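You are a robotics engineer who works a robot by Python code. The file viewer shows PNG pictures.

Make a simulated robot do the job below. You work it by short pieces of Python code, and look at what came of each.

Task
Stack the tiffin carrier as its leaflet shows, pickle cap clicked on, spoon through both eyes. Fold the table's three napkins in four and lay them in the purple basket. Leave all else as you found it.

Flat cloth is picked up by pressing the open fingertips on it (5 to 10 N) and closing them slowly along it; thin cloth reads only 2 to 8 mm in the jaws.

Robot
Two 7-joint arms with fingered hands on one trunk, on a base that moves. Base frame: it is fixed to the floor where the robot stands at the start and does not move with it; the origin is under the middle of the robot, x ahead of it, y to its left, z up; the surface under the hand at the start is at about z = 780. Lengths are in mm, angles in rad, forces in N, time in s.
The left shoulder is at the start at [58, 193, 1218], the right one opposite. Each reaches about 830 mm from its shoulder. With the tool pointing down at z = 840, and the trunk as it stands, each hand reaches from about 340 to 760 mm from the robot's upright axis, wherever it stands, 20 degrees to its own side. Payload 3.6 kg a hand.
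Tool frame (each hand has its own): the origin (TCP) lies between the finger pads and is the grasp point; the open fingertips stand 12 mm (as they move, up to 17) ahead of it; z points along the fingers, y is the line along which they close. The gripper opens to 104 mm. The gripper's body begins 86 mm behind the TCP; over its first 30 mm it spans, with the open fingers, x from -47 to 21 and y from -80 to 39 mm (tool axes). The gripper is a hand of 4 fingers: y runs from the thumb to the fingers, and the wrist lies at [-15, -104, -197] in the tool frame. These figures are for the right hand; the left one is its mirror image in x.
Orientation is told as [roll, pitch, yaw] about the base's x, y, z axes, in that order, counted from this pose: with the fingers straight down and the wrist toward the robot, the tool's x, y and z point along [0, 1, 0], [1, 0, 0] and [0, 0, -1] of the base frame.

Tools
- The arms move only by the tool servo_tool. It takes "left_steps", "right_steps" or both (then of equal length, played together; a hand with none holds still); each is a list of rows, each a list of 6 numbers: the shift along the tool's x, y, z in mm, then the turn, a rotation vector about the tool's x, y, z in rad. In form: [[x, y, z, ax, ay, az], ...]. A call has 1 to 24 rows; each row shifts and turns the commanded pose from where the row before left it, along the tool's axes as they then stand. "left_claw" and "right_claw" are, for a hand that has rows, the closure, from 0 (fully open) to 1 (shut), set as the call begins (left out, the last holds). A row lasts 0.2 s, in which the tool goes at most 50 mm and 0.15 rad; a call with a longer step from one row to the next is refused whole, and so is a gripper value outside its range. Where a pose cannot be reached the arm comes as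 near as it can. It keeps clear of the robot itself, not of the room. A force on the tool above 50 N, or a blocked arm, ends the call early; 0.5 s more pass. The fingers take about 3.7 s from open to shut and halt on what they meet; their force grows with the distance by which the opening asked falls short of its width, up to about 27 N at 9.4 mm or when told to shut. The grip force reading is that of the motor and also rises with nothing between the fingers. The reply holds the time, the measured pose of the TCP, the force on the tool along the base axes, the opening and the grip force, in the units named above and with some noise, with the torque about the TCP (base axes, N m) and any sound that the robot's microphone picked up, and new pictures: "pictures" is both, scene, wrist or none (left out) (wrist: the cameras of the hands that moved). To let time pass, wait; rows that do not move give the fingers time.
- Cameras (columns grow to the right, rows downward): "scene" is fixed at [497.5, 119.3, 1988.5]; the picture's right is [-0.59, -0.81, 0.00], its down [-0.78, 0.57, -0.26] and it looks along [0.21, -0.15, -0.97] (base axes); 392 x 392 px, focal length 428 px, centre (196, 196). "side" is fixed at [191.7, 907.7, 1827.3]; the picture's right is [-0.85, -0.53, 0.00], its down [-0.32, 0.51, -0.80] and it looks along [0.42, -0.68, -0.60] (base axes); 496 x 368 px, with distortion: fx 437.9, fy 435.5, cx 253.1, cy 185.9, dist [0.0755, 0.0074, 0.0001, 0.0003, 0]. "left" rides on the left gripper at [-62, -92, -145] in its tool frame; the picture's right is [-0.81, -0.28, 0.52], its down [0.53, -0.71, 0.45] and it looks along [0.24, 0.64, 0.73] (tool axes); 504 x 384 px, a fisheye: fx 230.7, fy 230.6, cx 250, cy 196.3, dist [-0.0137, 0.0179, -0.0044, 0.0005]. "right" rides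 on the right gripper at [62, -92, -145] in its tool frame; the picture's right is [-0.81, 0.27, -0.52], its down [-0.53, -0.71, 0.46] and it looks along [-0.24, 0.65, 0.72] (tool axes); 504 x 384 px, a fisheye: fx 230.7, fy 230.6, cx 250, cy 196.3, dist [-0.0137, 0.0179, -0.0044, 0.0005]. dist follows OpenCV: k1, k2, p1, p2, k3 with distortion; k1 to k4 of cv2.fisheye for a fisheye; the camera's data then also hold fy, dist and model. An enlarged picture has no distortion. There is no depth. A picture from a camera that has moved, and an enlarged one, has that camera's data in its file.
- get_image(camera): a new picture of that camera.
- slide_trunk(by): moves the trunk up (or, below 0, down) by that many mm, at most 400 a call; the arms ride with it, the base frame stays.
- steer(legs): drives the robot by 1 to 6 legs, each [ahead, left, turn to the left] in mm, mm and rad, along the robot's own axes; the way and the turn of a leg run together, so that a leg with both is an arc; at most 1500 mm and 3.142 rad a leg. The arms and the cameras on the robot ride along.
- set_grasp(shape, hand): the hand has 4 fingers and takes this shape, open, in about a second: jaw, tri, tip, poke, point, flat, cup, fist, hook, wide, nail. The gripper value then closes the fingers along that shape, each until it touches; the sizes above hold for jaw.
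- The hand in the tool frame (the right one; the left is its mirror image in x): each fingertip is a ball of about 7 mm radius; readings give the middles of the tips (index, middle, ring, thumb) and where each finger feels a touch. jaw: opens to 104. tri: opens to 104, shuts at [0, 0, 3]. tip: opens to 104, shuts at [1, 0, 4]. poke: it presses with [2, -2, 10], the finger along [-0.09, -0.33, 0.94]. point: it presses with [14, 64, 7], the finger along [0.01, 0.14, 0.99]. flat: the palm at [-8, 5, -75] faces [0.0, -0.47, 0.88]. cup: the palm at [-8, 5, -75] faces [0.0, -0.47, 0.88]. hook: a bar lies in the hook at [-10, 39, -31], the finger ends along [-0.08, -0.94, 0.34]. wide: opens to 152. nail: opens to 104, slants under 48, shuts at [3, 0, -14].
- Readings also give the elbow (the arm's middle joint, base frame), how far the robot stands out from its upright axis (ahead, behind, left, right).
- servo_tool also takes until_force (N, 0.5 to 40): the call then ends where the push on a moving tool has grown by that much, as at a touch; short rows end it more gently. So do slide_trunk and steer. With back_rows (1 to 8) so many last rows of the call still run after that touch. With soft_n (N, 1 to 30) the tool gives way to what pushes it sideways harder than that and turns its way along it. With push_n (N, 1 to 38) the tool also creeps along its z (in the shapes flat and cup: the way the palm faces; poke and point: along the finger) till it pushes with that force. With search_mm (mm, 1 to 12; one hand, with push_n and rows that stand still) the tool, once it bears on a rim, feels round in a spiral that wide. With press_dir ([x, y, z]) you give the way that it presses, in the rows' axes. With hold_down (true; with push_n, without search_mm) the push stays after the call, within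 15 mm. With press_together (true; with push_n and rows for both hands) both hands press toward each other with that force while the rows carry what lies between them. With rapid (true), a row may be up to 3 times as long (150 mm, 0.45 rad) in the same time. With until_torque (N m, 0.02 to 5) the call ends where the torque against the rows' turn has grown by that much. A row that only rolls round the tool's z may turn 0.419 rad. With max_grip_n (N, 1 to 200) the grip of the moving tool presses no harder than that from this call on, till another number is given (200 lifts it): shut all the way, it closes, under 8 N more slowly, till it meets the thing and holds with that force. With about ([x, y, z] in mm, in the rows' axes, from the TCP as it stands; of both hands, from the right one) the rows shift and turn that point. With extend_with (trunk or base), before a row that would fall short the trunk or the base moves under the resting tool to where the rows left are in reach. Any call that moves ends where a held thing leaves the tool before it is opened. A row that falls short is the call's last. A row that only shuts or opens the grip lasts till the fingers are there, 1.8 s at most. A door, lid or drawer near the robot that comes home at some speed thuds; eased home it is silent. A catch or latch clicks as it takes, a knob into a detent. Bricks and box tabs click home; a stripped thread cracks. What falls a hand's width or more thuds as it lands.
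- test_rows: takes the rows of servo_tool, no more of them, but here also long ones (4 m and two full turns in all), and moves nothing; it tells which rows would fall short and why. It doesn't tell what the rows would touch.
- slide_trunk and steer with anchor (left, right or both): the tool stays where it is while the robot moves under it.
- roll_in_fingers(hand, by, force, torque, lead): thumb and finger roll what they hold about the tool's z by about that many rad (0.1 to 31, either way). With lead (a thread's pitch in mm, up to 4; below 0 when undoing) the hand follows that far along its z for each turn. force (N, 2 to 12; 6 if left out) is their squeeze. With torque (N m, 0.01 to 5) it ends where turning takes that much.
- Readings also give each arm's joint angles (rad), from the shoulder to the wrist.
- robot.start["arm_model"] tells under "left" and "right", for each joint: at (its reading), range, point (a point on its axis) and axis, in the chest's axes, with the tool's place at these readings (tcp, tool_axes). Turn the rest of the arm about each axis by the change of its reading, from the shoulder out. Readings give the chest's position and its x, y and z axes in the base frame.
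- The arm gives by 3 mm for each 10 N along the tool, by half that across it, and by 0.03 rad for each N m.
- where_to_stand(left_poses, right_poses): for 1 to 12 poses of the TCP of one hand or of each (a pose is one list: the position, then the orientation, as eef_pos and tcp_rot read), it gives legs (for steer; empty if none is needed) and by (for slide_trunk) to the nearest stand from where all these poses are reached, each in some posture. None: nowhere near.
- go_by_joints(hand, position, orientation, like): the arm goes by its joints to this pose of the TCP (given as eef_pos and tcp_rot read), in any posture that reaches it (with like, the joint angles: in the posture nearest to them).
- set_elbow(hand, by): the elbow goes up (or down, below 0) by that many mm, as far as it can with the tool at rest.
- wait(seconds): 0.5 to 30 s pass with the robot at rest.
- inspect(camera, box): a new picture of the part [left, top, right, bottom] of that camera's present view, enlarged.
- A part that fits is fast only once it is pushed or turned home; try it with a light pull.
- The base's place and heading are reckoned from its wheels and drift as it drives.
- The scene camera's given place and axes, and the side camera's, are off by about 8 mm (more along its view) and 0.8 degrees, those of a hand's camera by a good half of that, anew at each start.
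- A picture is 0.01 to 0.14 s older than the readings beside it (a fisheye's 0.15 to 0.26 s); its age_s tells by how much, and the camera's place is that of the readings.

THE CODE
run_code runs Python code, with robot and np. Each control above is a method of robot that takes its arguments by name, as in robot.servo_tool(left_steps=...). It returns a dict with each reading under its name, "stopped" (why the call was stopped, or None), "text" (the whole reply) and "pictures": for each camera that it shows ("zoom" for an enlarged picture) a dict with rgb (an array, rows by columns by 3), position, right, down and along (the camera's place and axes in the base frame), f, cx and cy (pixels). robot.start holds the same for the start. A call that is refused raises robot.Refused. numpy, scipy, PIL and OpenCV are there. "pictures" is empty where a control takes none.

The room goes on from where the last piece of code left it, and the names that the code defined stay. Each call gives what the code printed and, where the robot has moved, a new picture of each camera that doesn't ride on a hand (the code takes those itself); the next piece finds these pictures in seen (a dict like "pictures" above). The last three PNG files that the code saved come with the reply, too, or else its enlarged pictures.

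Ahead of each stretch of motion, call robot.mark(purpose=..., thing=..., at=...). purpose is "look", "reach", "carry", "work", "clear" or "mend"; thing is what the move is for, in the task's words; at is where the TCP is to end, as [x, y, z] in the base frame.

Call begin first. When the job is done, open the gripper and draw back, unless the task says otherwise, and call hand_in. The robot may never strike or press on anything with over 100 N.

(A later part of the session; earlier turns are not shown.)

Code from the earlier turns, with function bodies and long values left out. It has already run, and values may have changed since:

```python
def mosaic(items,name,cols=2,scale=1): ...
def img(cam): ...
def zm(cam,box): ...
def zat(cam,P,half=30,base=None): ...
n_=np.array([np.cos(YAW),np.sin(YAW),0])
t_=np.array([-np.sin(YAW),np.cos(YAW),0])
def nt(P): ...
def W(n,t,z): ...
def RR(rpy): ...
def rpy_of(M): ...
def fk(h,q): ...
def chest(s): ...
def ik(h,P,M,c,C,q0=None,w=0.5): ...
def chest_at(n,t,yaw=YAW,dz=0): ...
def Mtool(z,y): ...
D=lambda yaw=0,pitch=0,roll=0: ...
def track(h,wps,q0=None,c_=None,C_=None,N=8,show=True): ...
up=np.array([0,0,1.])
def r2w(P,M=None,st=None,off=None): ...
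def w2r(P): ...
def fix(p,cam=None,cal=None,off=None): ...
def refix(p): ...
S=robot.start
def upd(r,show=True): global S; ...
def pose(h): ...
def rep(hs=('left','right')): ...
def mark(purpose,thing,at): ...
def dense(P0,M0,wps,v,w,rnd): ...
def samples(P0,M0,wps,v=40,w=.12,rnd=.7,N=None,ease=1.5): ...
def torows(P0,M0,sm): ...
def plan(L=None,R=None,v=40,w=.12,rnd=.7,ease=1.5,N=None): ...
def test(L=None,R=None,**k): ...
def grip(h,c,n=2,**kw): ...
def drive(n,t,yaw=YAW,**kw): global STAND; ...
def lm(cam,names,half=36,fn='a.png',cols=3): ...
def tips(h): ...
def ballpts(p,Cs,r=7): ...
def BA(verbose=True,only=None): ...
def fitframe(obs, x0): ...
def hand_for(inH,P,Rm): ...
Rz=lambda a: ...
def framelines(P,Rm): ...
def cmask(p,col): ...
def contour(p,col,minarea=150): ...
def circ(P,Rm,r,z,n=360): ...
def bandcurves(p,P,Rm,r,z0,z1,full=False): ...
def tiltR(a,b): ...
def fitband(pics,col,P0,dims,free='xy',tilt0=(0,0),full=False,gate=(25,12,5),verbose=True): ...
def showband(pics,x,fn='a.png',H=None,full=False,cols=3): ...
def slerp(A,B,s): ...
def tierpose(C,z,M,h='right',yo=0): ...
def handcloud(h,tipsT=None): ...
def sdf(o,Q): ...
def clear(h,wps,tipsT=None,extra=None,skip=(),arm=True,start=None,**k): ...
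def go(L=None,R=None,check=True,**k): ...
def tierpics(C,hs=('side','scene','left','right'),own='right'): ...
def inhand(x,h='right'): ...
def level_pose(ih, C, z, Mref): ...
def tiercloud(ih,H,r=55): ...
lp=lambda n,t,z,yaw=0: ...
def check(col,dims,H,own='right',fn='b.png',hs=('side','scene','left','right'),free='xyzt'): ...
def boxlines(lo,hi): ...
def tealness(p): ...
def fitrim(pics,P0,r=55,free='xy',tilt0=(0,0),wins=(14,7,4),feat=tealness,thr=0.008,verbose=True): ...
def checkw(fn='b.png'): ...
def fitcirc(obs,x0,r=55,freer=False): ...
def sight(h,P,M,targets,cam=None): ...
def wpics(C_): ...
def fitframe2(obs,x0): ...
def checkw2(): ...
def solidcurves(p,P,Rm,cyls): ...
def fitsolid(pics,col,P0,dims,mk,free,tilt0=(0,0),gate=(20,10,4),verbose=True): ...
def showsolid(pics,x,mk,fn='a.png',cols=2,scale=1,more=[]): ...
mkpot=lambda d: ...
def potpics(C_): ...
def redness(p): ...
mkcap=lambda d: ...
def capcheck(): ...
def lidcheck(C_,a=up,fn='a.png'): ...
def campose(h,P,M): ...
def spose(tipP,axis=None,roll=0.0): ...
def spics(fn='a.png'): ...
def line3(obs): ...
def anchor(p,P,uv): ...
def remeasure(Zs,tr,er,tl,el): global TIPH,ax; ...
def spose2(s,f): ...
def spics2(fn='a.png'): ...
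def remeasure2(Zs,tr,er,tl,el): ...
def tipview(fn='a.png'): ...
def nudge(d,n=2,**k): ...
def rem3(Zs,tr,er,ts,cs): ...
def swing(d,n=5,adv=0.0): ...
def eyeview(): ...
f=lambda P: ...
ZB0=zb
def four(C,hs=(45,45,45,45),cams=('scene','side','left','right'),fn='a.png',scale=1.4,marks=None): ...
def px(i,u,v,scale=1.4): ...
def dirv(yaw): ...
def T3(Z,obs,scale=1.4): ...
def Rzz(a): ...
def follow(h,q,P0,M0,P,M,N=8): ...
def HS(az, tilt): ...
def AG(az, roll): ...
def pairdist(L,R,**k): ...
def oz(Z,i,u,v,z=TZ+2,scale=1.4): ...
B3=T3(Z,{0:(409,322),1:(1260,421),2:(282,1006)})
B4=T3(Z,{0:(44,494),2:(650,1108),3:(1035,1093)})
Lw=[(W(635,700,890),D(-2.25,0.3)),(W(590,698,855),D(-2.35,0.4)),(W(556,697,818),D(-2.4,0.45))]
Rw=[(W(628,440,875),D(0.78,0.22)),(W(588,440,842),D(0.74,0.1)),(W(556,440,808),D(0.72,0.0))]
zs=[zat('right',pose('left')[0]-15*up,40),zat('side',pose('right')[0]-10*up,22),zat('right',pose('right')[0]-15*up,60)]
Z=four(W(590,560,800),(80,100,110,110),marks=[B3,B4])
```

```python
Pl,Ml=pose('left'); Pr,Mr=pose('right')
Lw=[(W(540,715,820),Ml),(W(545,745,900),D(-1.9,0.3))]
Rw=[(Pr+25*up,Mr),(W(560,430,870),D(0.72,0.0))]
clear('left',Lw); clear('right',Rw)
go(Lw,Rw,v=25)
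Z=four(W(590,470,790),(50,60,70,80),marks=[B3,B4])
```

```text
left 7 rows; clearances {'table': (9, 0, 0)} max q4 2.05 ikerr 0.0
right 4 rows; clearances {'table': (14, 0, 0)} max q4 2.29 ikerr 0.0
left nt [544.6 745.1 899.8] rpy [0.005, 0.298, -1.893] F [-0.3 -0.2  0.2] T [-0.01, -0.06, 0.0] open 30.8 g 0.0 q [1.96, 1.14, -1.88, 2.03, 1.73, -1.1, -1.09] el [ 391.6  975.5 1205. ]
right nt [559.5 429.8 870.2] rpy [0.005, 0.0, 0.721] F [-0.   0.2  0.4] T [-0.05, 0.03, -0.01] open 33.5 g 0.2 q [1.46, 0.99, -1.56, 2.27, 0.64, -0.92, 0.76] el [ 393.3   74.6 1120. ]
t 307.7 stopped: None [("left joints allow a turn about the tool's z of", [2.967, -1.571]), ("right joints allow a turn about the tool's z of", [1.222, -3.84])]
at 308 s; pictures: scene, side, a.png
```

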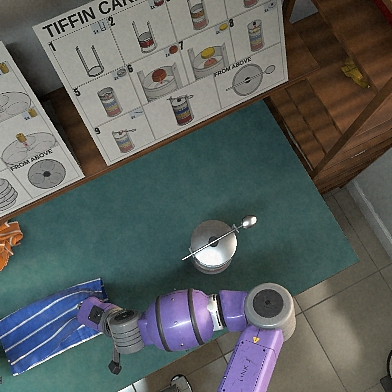

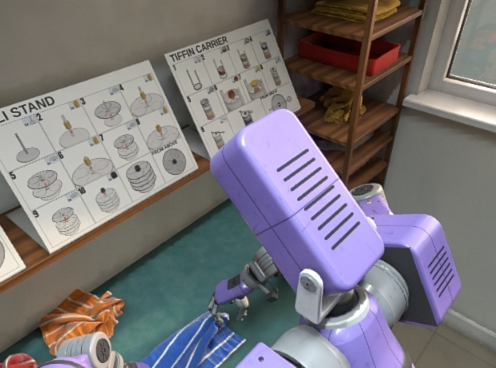

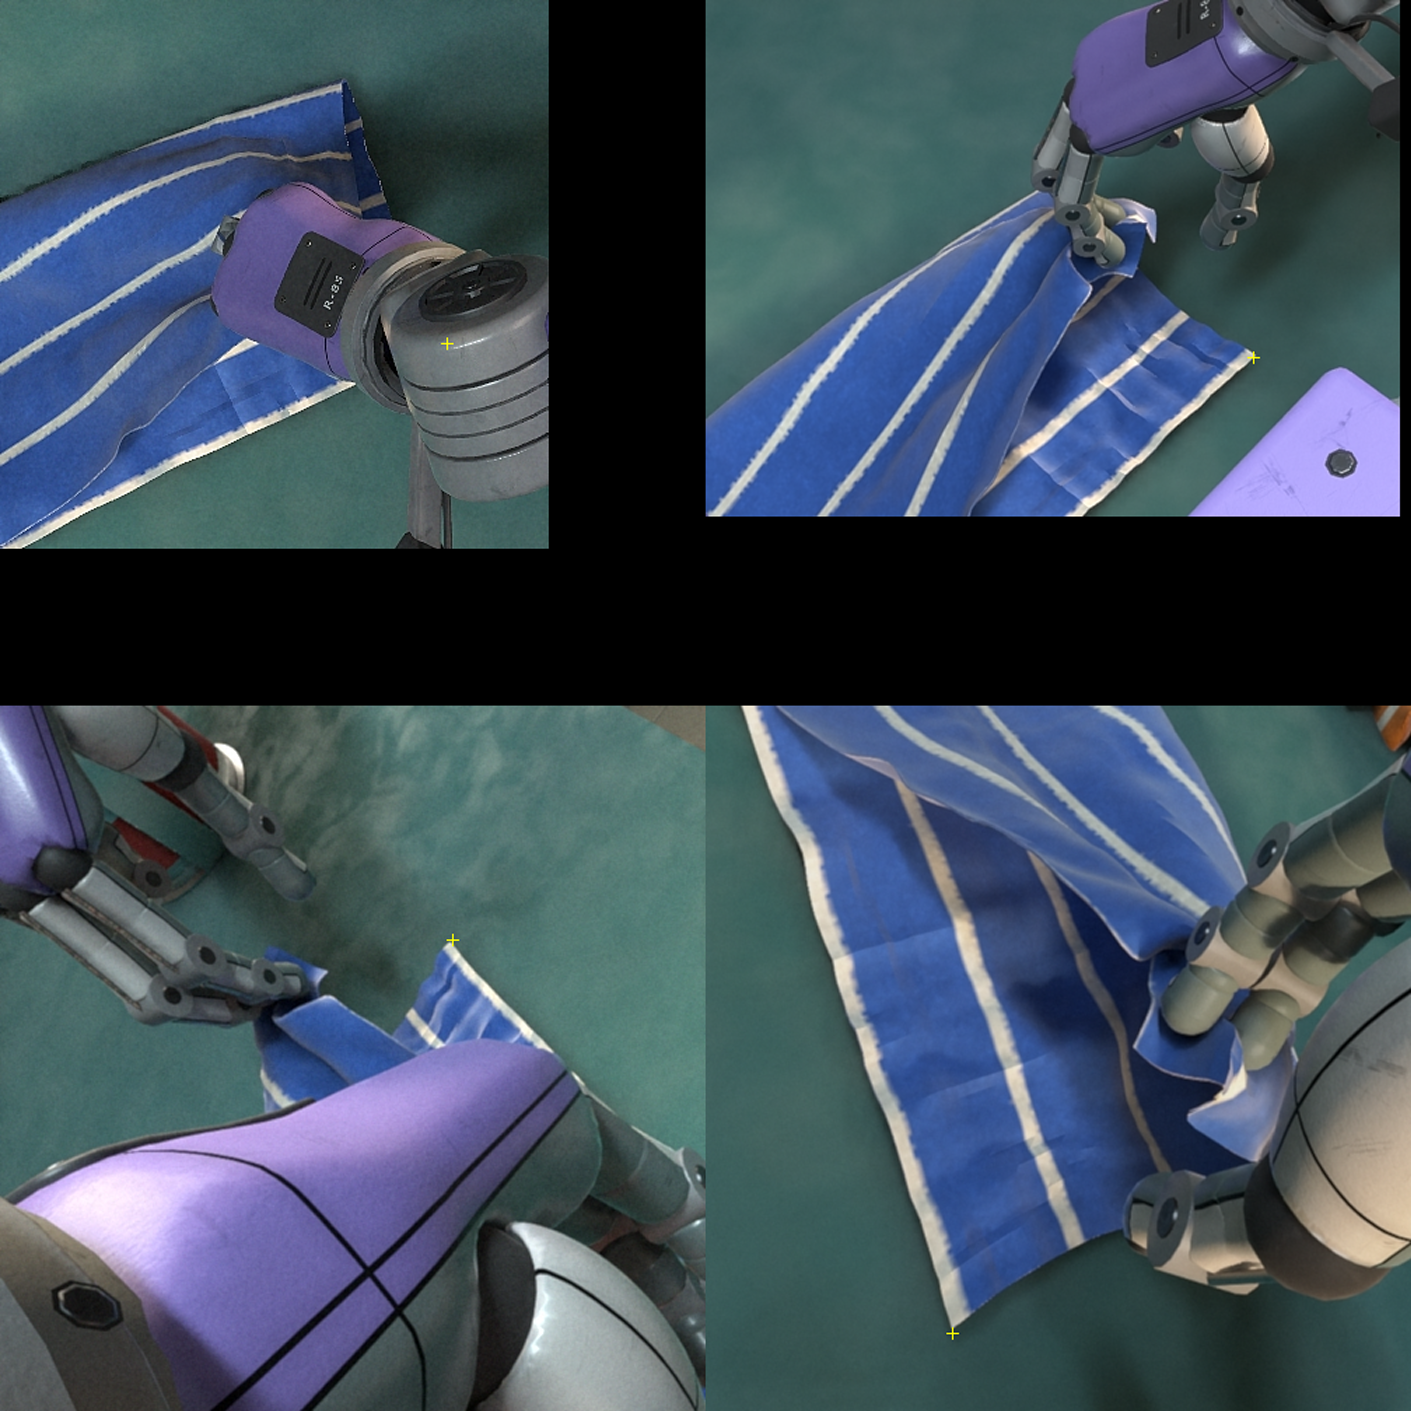

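```python
mark('mend','blue napkin corner caught on the fingertips',W(535,421,800))
go(None,[(W(540,420,835),D(0.72,0.0)),(W(534,420,802),D(0.72,0.0))],v=20,show=False)
Z0=four(W(560,440,790),(40,40,60,70),marks=[B3,B4],fn='b.png')
upd(robot.servo_tool(right_steps=[[0,-3,0,0,0,0]]*7,right_claw=0.28),False); rep(['right']); print(S['right_fingertips'])
Z=four(W(560,440,790),(40,40,60,70),marks=[B3,B4])
```

```text
right nt [518.8 406.7 802. ] rpy [-0.004, -0.002, 0.721] F [0.3 0.2 0.4] T [-0.05, 0.05, 0.0] open 75.2 g 0.1 q [1.25, 1.05, -1.61, 2.24, 0.35, -0.8, 0.84] el [ 356.4   64.  1096. ]
t 311.2 stopped: None [("right joints allow a turn about the tool's z of", [1.396, -0.524])]
[[9.1, 43.8, 4.1], [-8.7, 45.1, 3.8], [-25.2, -7.1, -55.9], [0.0, -47.2, 2.5]]
at 311 s; pictures: scene, side, b.png, a.png
```

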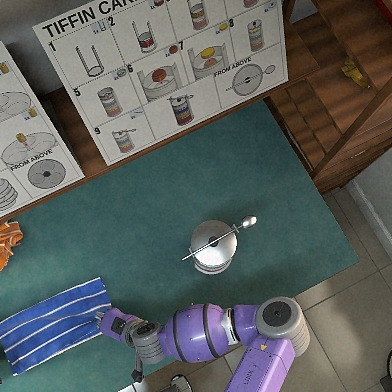

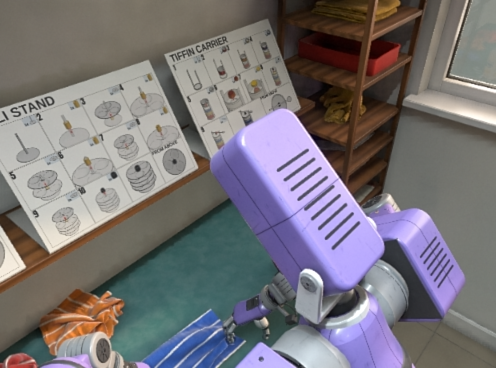

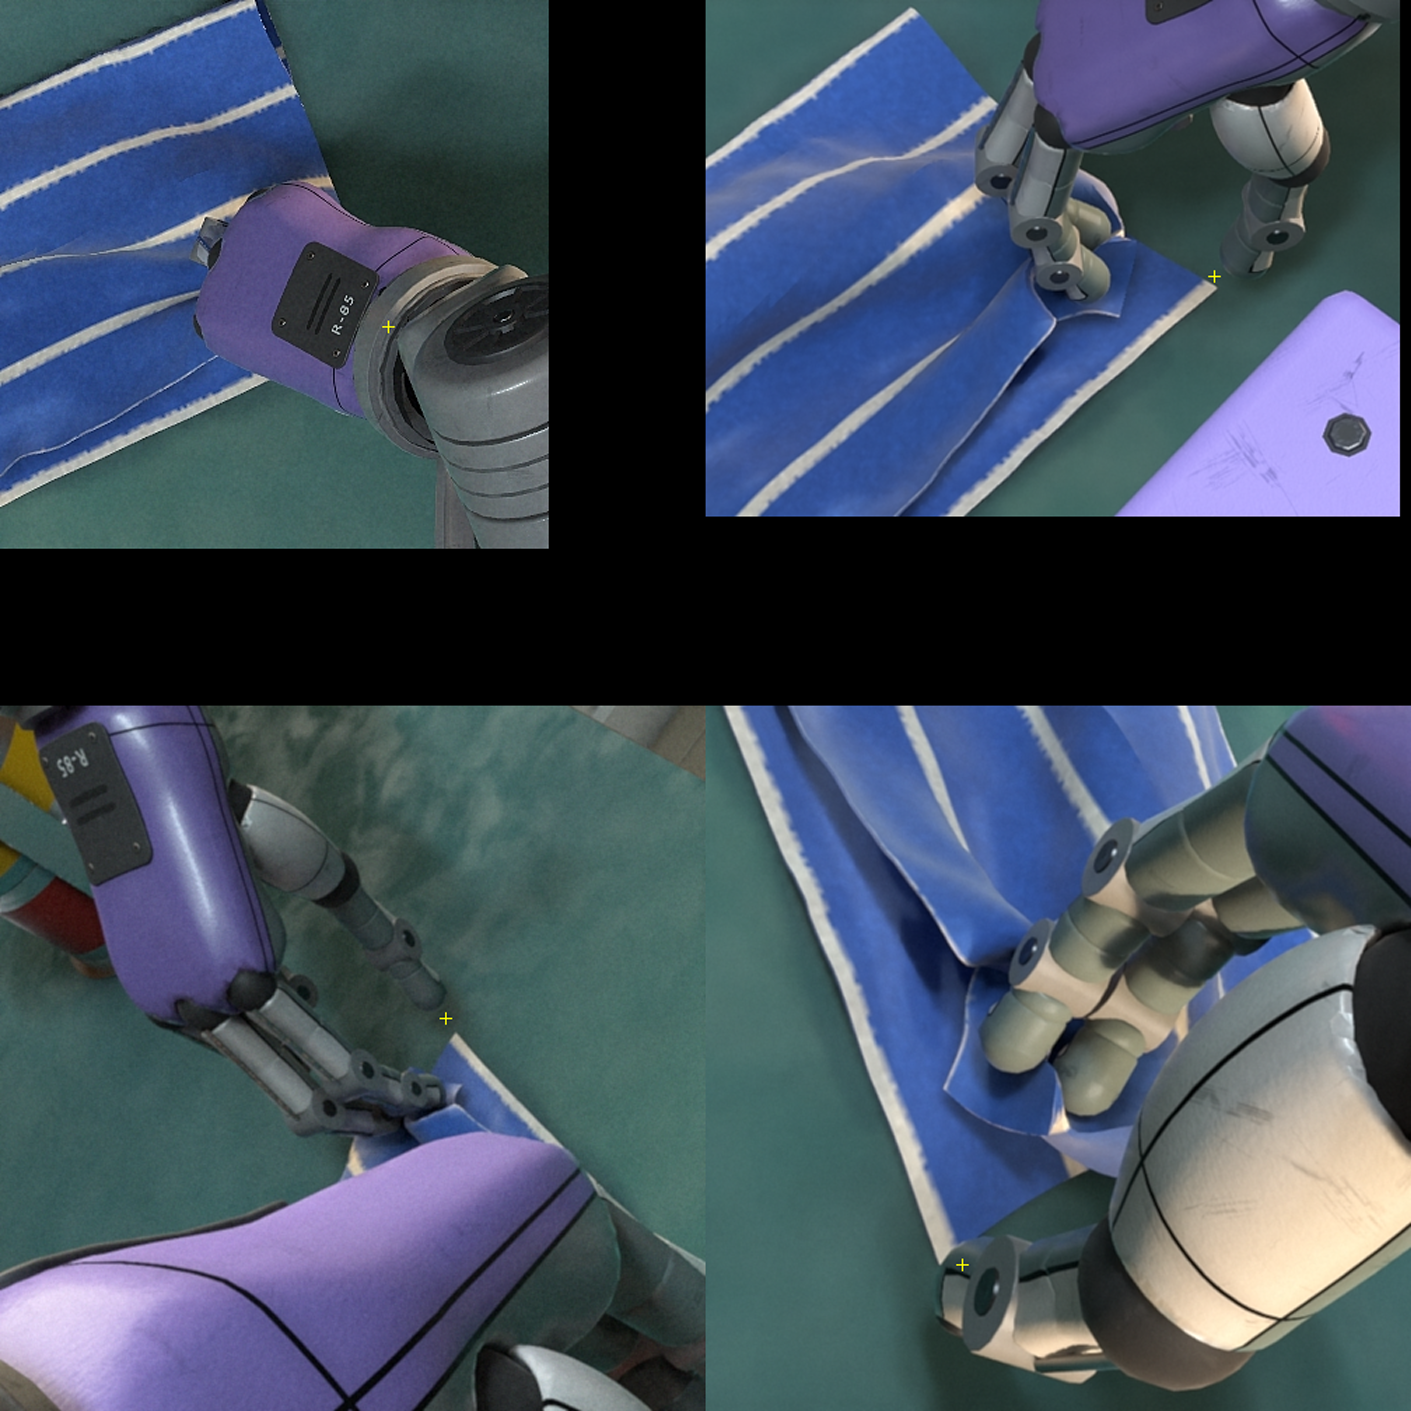

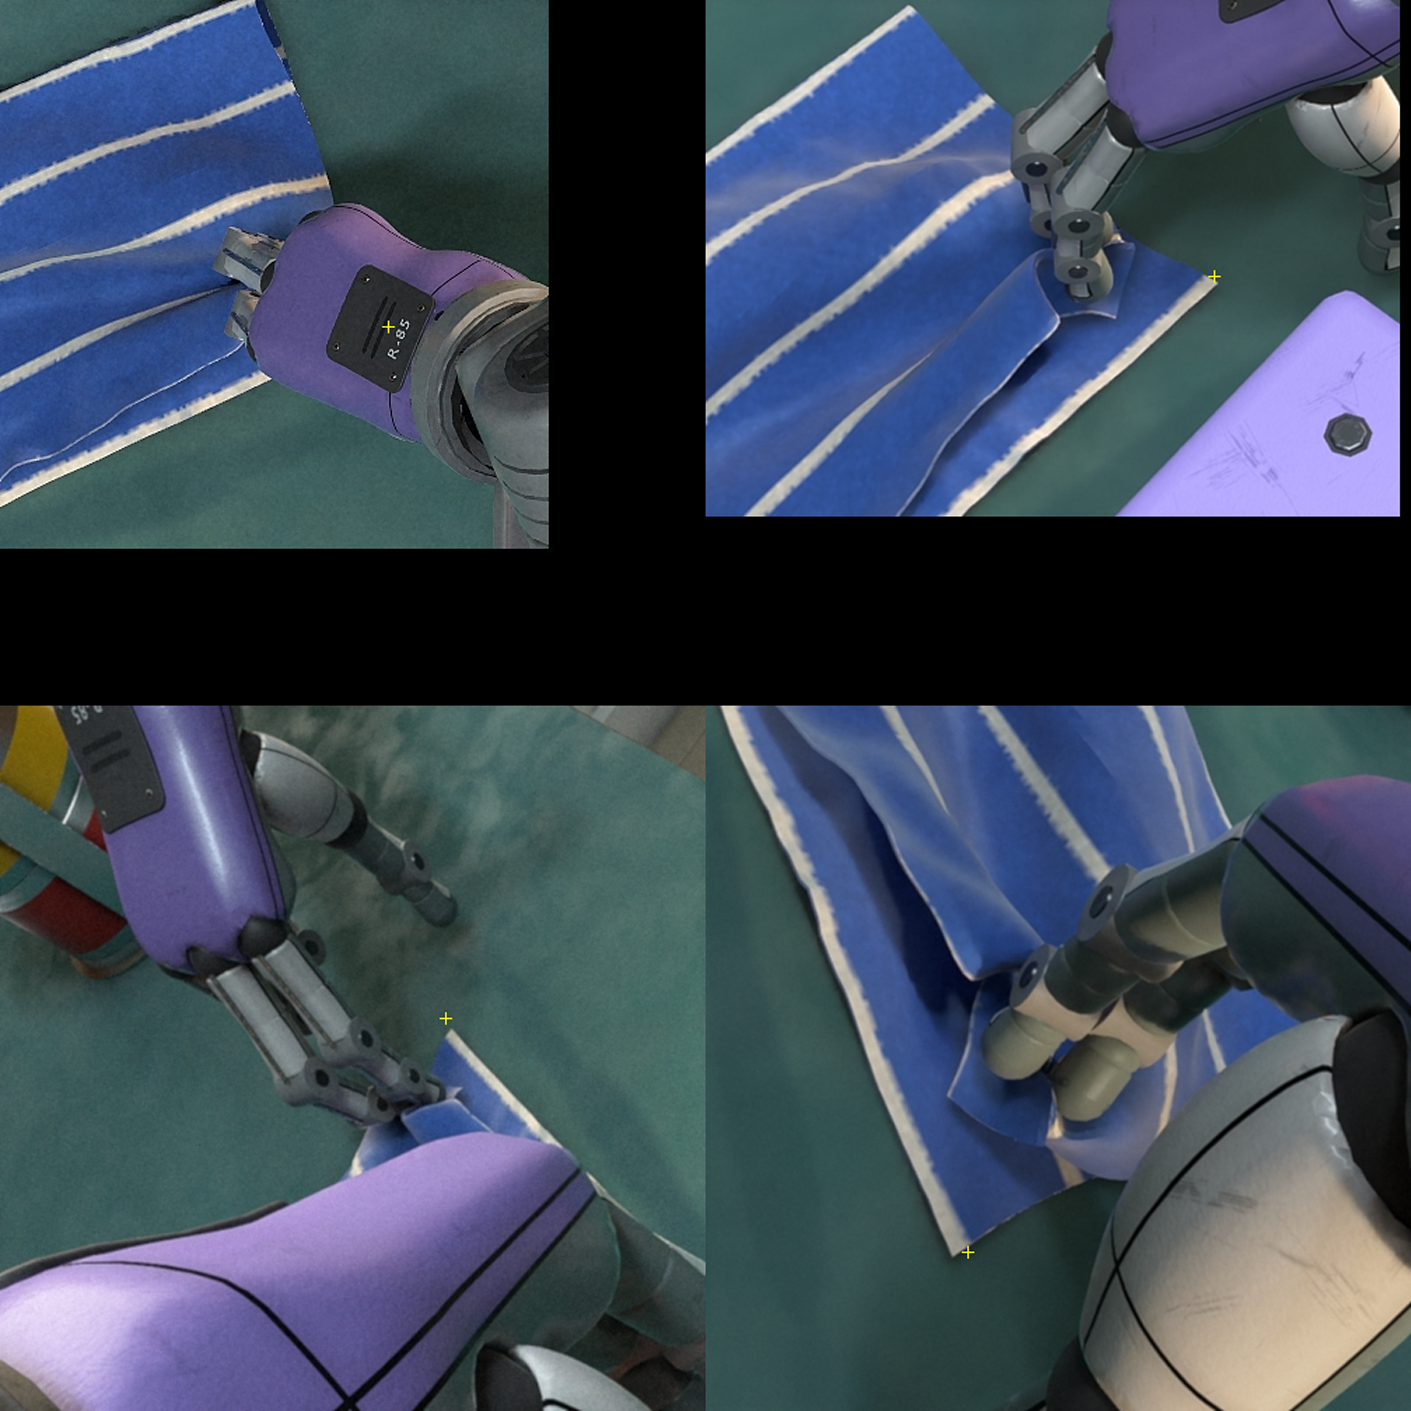

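```python
Fc=(tips('right')[0]+tips('right')[1])/2
Z=four(Fc-3*up,(12,12,16,28))
```

```text
at 311 s; pictures: a.png
```

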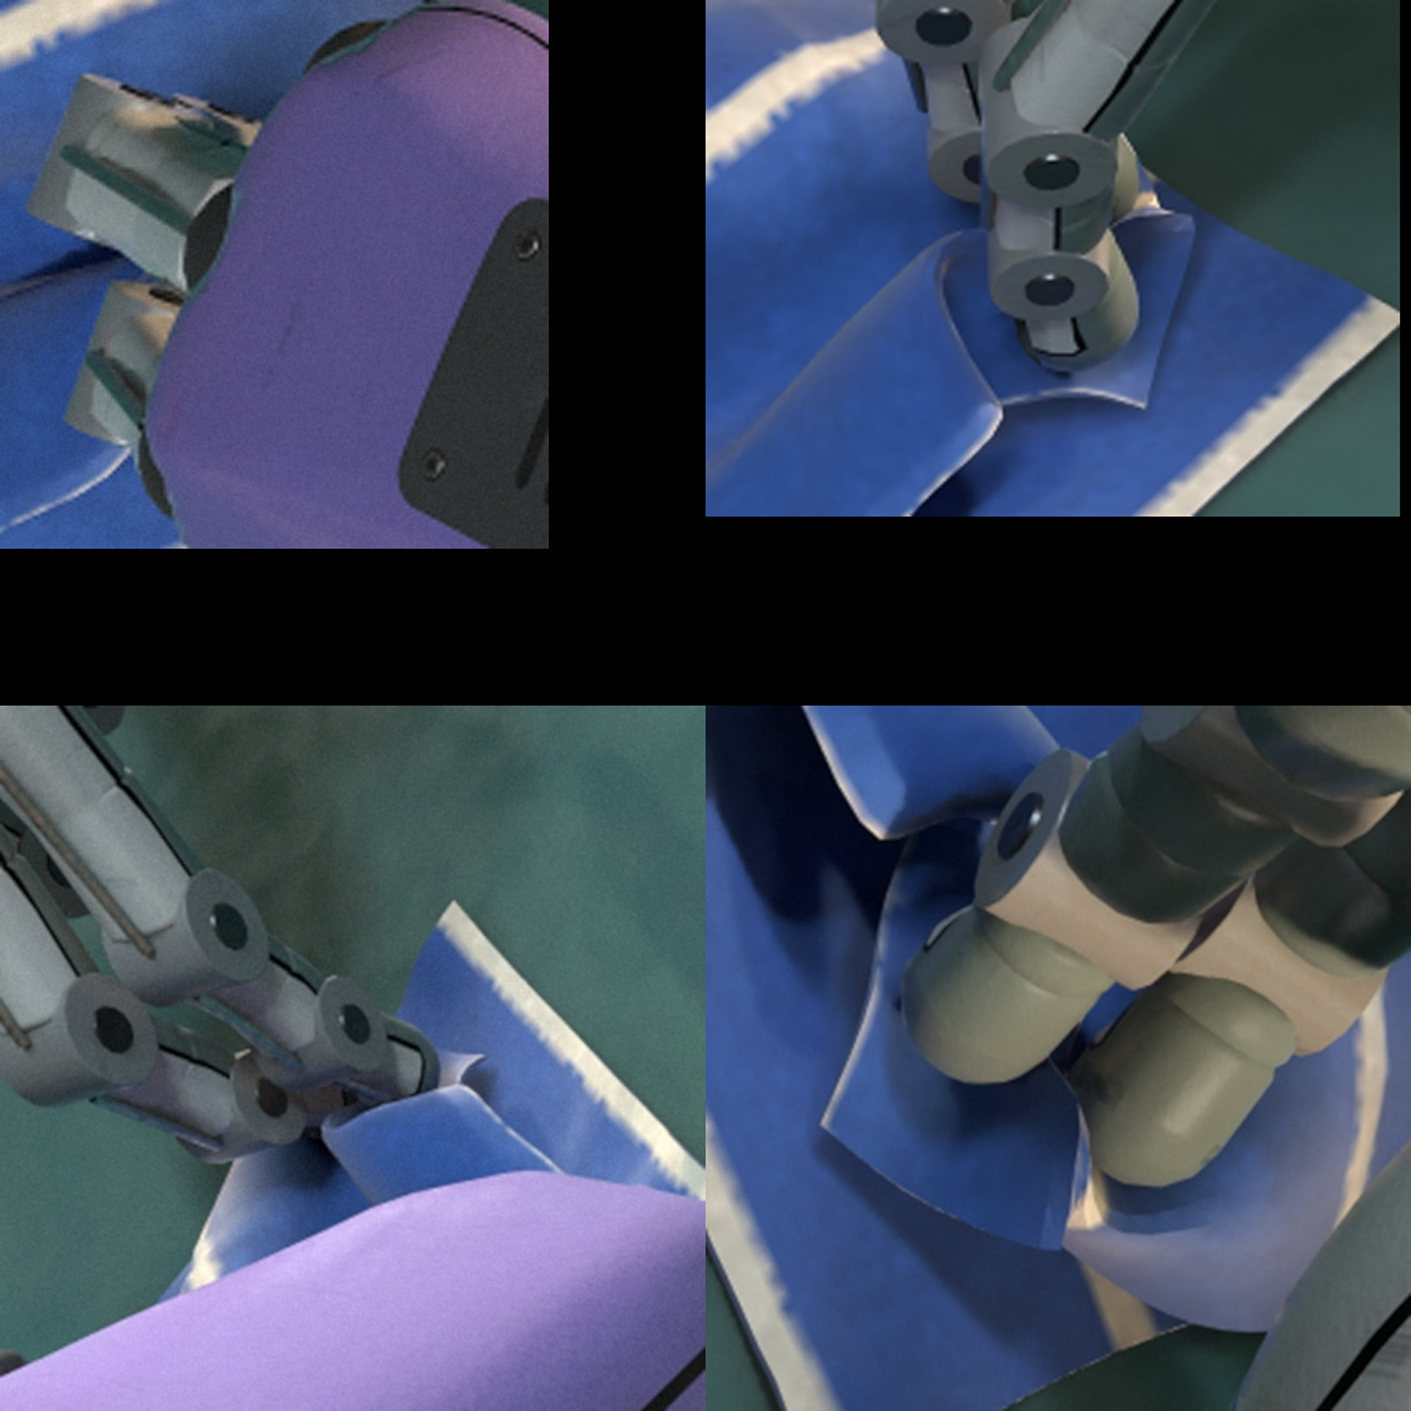

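```python
upd(robot.set_grasp(shape='tip',hand='right'),False); rep(['right']); print(S['right_fingertips'])
Z=four(W(560,440,790),(40,40,60,70),marks=[B3,B4])
```

```text
right nt [519.1 406.6 802. ] rpy [-0.002, -0.002, 0.721] F [0.2 0.3 0.4] T [-0.07, 0.05, 0.0] open 92.0 g 0.0 q [1.25, 1.05, -1.62, 2.24, 0.35, -0.8, 0.84] el [ 357.4   64.1 1096. ]
t 312.1 stopped: None []
[[-0.1, 57.6, 2.0], [-8.9, -3.6, -44.7], [-25.2, -7.1, -55.9], [0.4, -59.1, 2.0]]
at 313 s; pictures: scene, side, a.png
```

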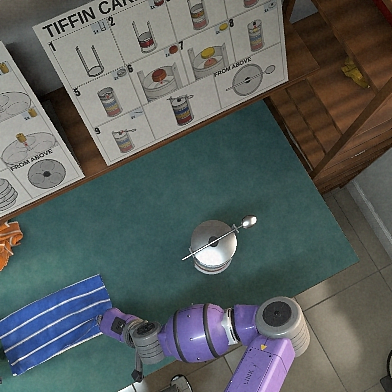

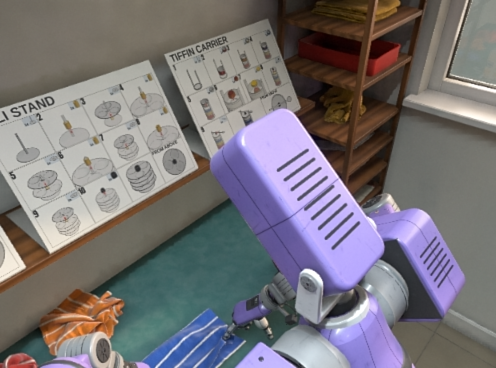

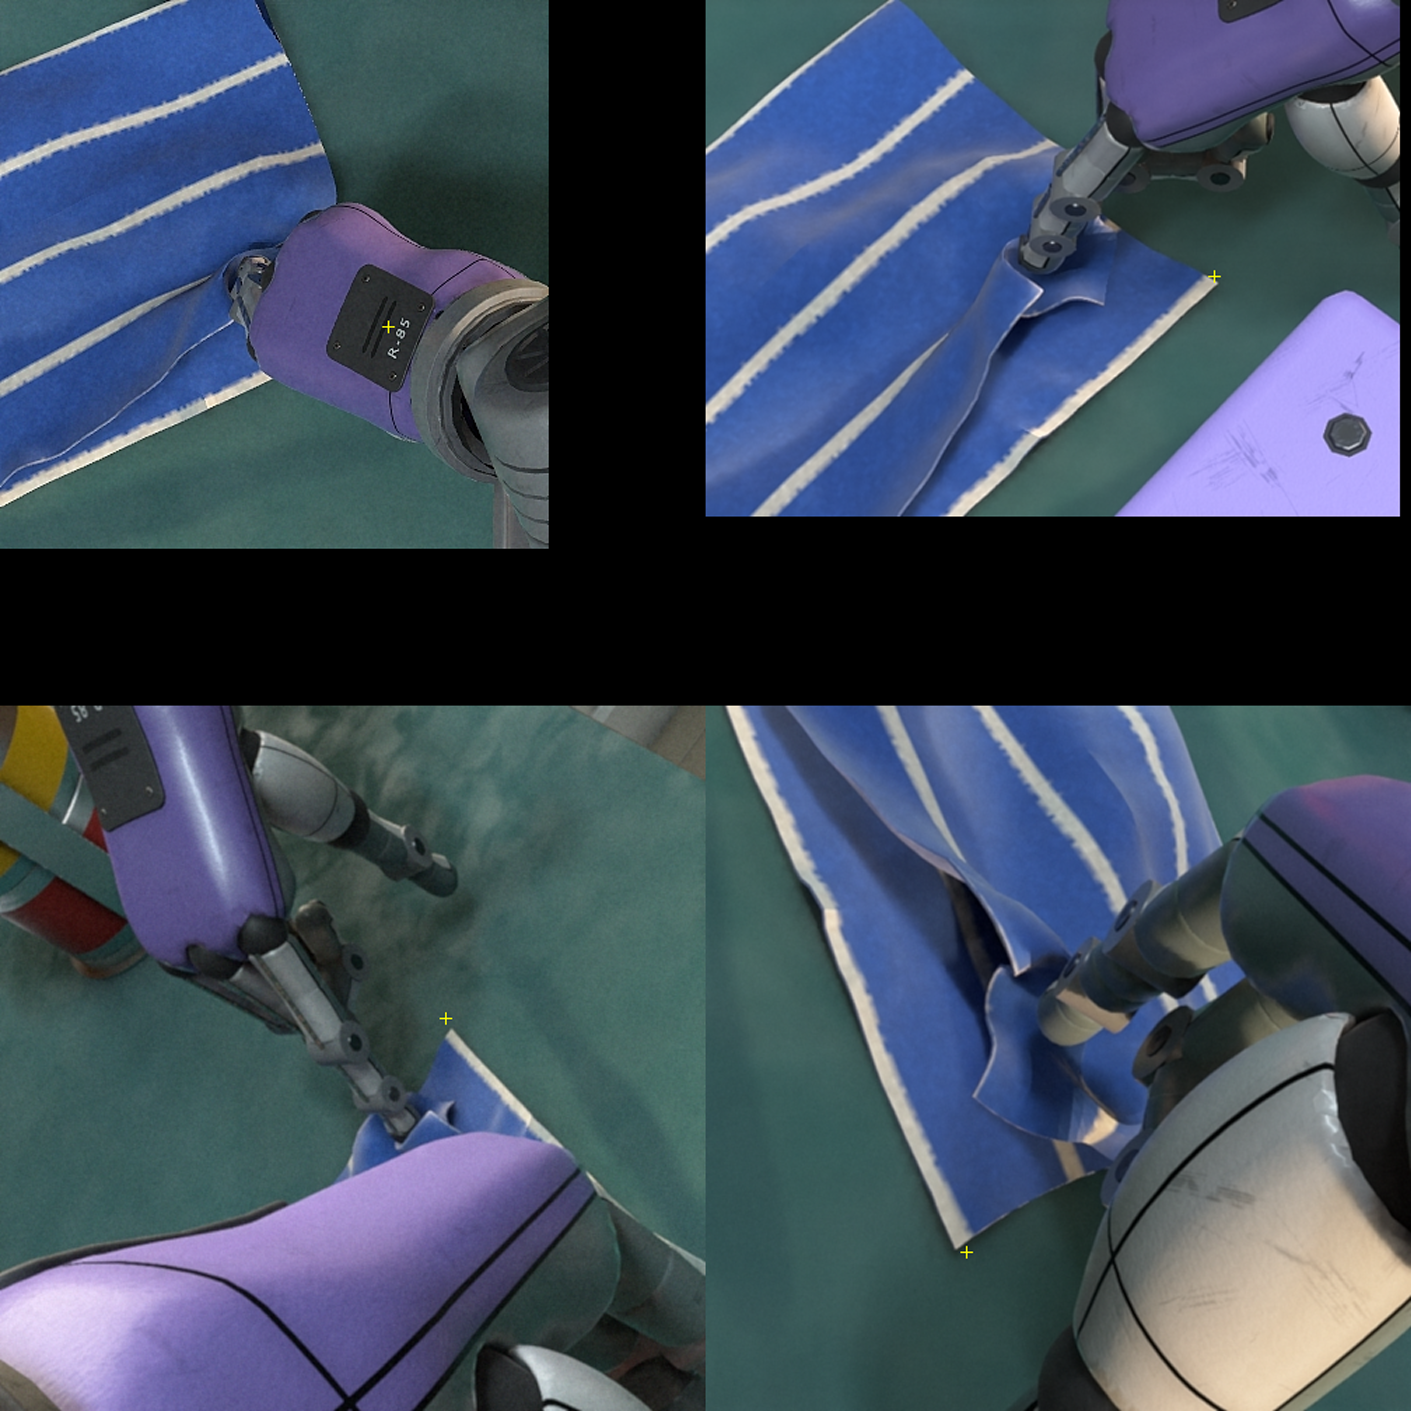

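```python
c=T3(Z,{1:(1104,302),3:(975,1097)})
B3=T3(Z,{1:(1216,284),2:(450,1030),3:(956,1249)})
k=T3(Z,{1:(1042,292),3:(1017,973)})
print(nt(tips('right')[0]))
```

```text
[541.7 437.1 784.4] [0.2, 0.2]
[523.  408.9 780.9] [1.9, 1.5, 1.1]
[550.2 455.2 803. ] [0.4, 0.4]
[562.4 444.6 800.1]
at 313 s; pictures: none, as the robot has not moved
```

```python
Mr=D(0.72,0.12); it=np.array([0,57.6,2.0])
def tipat(P,M,it=it): return P-M@it
mark('mend','smooth the blue napkin corner',tipat(W(534,413,790),Mr))
go(None,[(tipat(W(554,442,799),Mr),Mr),(tipat(W(553,441,793),Mr),Mr)],v=8,show=False)
upd(robot.servo_tool(right_steps=[[0]*6]*3,push_n=2.0),False); rep(['right']); print(nt(tips('right')[0]))
d=pose('right')[1].T@(-20*n_-29*t_)/6
upd(robot.servo_tool(right_steps=[[float(x) for x in d]+[0,0,0]]*6,push_n=2.0),False); rep(['right']); print(nt(tips('right')[0]))
Z=four(W(560,440,790),(40,40,60,70),marks=[B3,B4])
```

```text
right nt [509.6 403.7 799.7] rpy [-0.0, 0.12, 0.713] F [-0.   0.1  0.6] T [-0.05, 0.03, -0.01] open 91.8 g 0.1 q [1.33, 1.0, -1.67, 2.24, 0.49, -0.91, 0.81] el [ 375.5   71.9 1100. ]
t 315.0 stopped: None [('left_mean force', [-0.35, 0.1, 0.15]), ('right_mean force', [0.12, 0.24, 0.66]), ("right joints allow a turn about the tool's z of", [1.222, -3.84])]
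[554.1 441.5 790.7]
right nt [489.6 373.9 796.3] rpy [0.002, 0.12, 0.713] F [-0.1  0.2  0.7] T [-0.05, 0.01, -0.01] open 91.8 g 0.1 q [1.29, 1.12, -1.68, 2.28, 0.45, -0.84, 0.79] el [ 346.1   52.3 1113. ]
t 316.6 stopped: None [("right joints allow a turn about the tool's z of", [1.92, -4.189])]
[534.1 411.7 787.3]
at 317 s; pictures: scene, side, a.png
```

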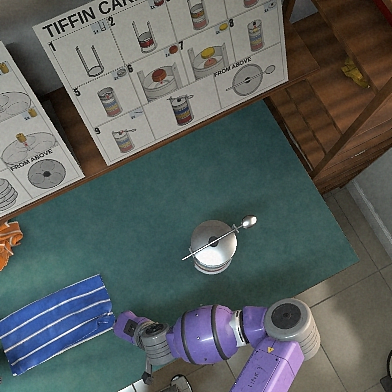

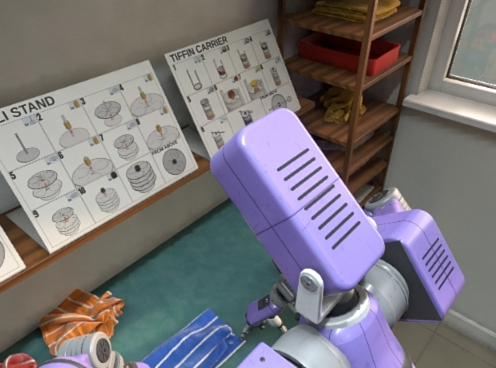

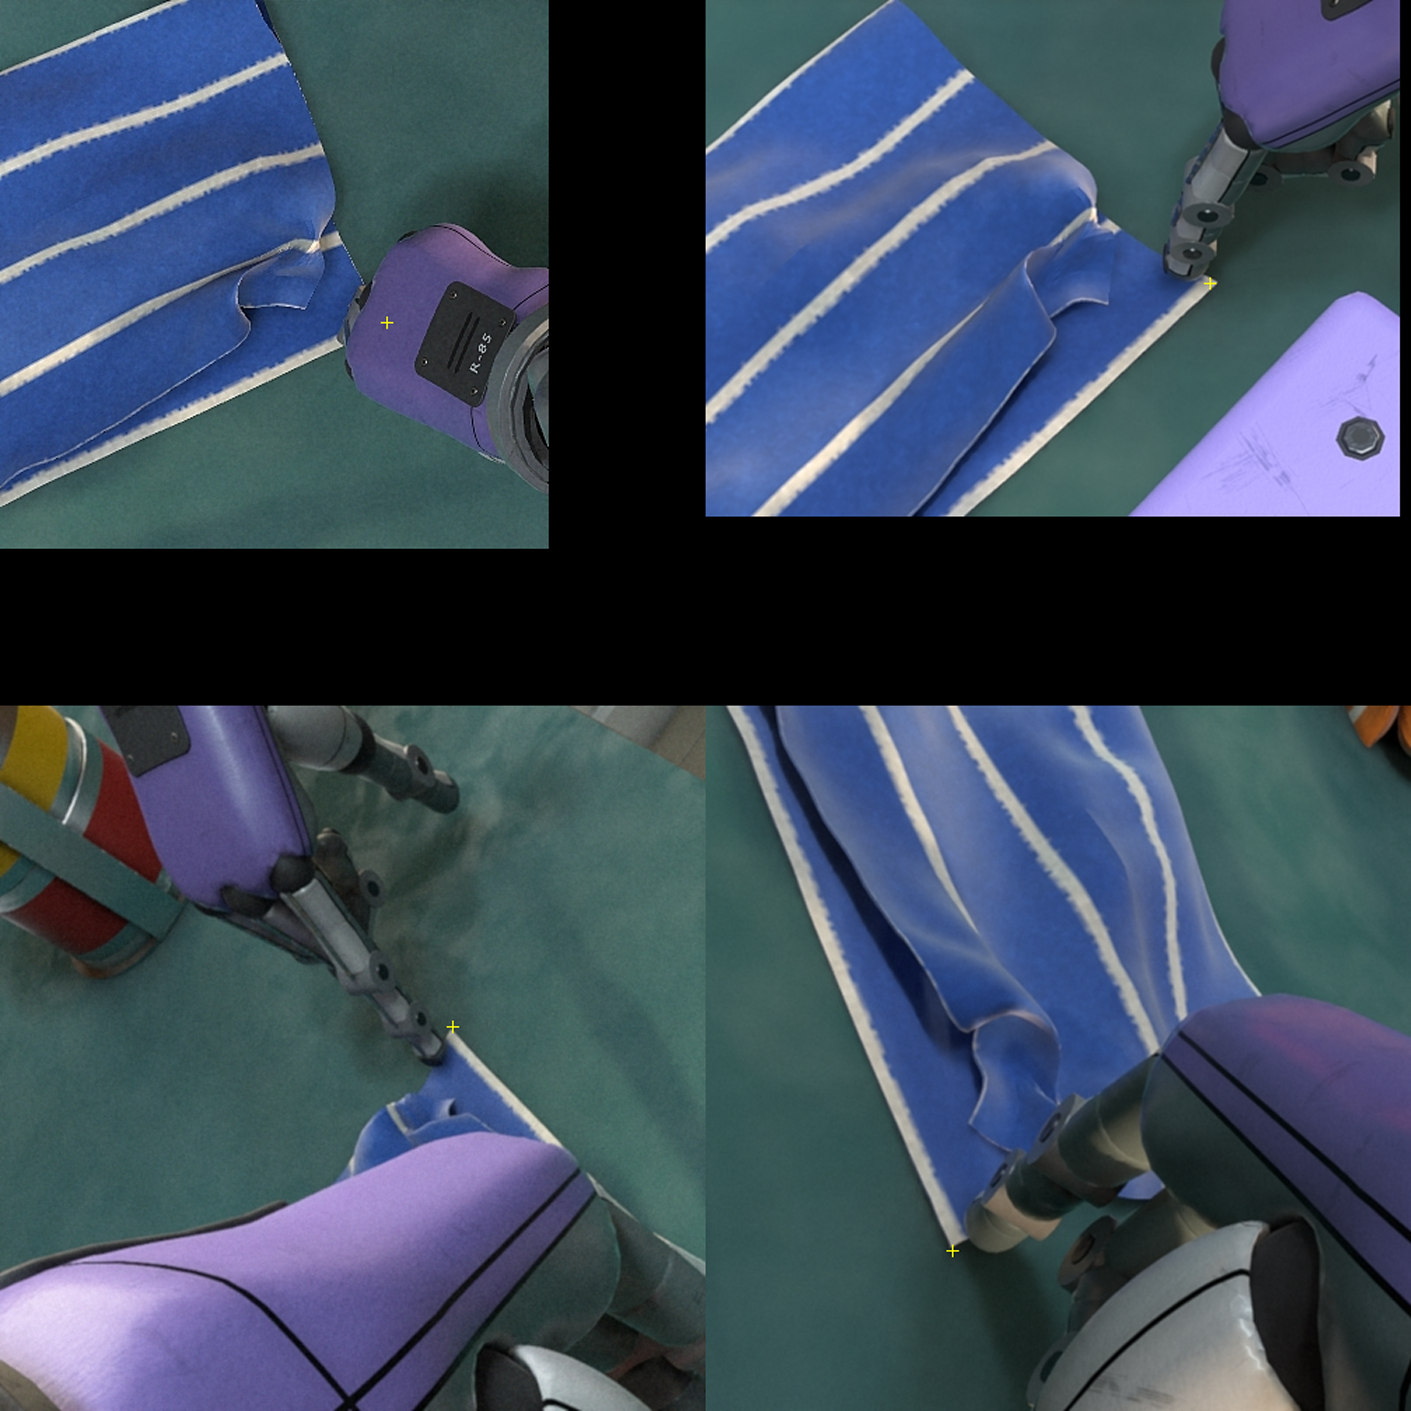

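```python
go(None,[(tipat(W(538,418,800),Mr),Mr),(tipat(W(551,439,800),Mr),Mr),(tipat(W(552,440,789),Mr),Mr)],v=14,show=False,rnd=.4)
upd(robot.servo_tool(right_steps=[[0]*6]*5,push_n=4.0),False); rep(['right']); print(nt(tips('right')[0]))
```

```text
right nt [509.6 402.8 795. ] rpy [0.0, 0.115, 0.721] F [ 0.5 -0.1  3.2] T [0.03, -0.08, -0.02] open 90.2 g 0.1 q [1.31, 1.0, -1.65, 2.22, 0.48, -0.89, 0.79] el [ 371.4   72.3 1097. ]
t 322.0 stopped: None [('left_mean force', [-0.37, 0.08, 0.19]), ('right_mean force', [0.01, -0.16, 2.19]), ("right joints allow a turn about the tool's z of", [1.222, -3.84])]
[553.9 440.9 786.3]
at 322 s; pictures: scene, side
```

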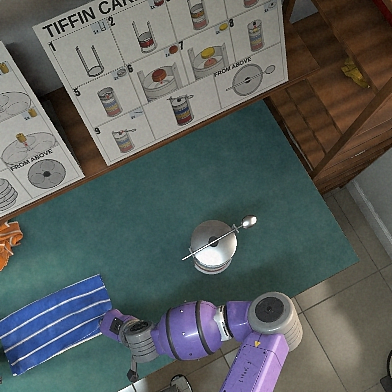

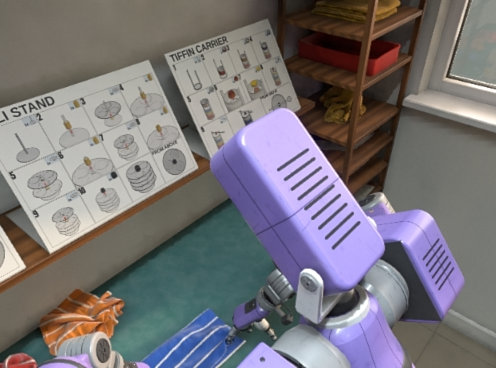

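```python
d=pose('right')[1].T@(-21*n_-27*t_)/6
upd(robot.servo_tool(right_steps=[[float(x) for x in d]+[0,0,0]]*6),False); rep(['right']); print(nt(tips('right')[0]))
Z=four(W(560,440,790),(40,40,60,70),marks=[B3,B4])
```

```text
right nt [489.5 376.1 796.3] rpy [0.0, 0.11, 0.723] F [1.5 0.8 4.7] T [0.07, -0.13, -0.01] open 90.8 g 0.1 q [1.27, 1.12, -1.66, 2.28, 0.44, -0.84, 0.78] el [ 345.1   52.2 1111. ]
t 325.8 stopped: None [("right joints allow a turn about the tool's z of", [1.396, -4.189])]
[527.3 409.4 787.6]
at 326 s; pictures: scene, side, a.png
```

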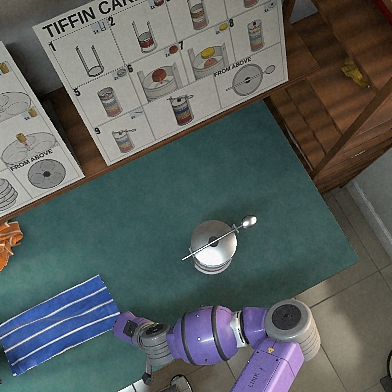

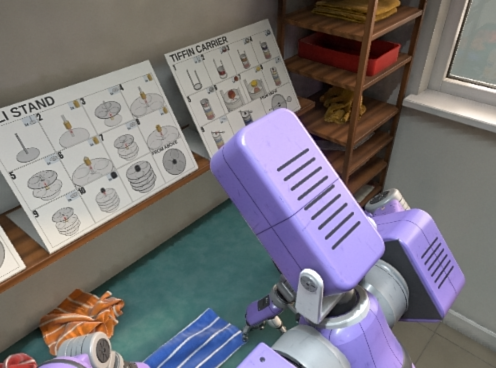

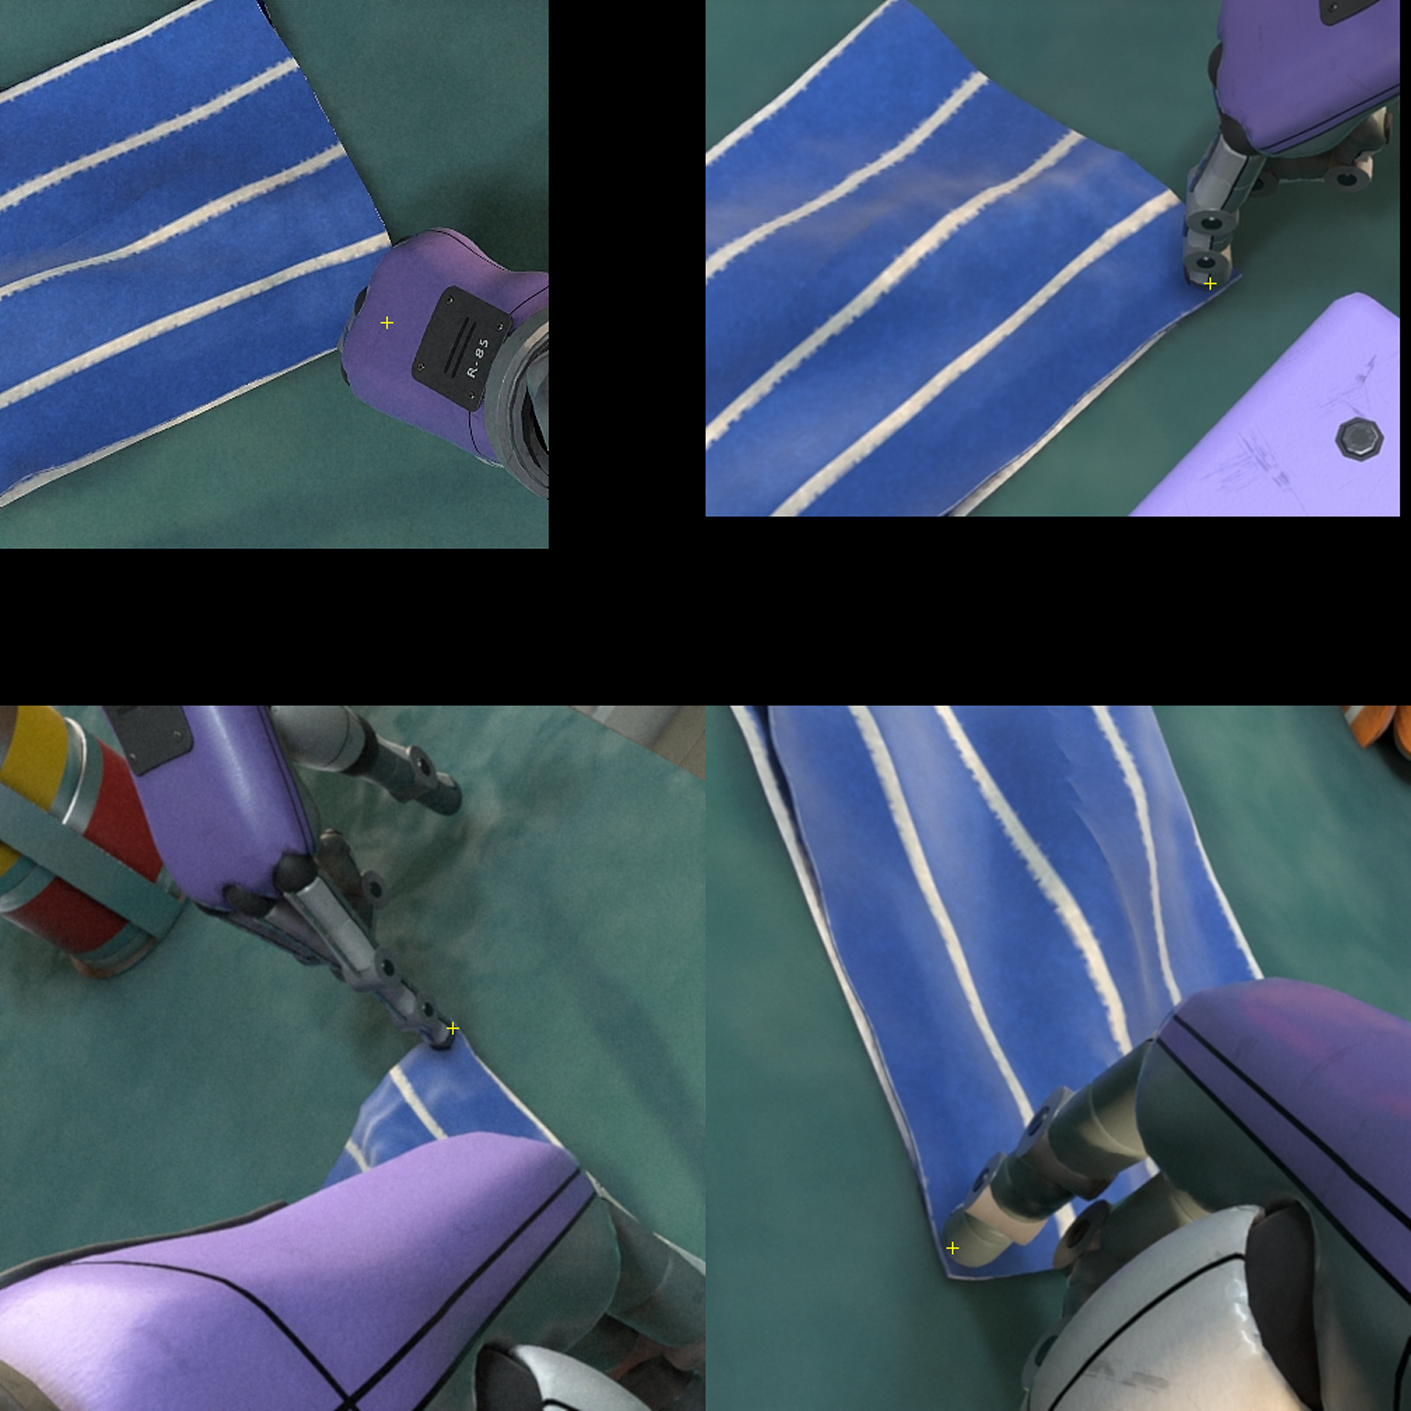

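```python
Pr,Mr=pose('right')
Rw=[(Pr+25*up,Mr),(W(495,440,880),D(1.0,0.05)),(W(500,480,900),D(1.2,0.0))]
clear('right',Rw)
mark('clear','blue napkin',Rw[-1][0])
go(None,Rw,rc=0.66,v=35)
Z=four(W(600,560,785),(75,100,120,120))
zb1=zat('right',W(610,1070,820),65); mosaic([zb1['rgb'],ZB0['rgb']],'b.png',2,1.45)
```

```text
right 7 rows; clearances {'table': (11, 0, 0)} max q4 2.4 ikerr 0.0
right nt [499.  479.7 897.5] rpy [0.007, 0.011, 1.201] F [0.2 0.  0.5] T [-0.03, 0.03, 0.02] open 34.8 g 0.0 q [1.59, 0.91, -1.64, 2.35, 0.93, -0.87, 0.35] el [ 421.1   91.  1135. ]
t 328.2 stopped: None [("right joints allow a turn about the tool's z of", [1.222, -3.665])]
at 328 s; pictures: scene, side, a.png, b.png
```

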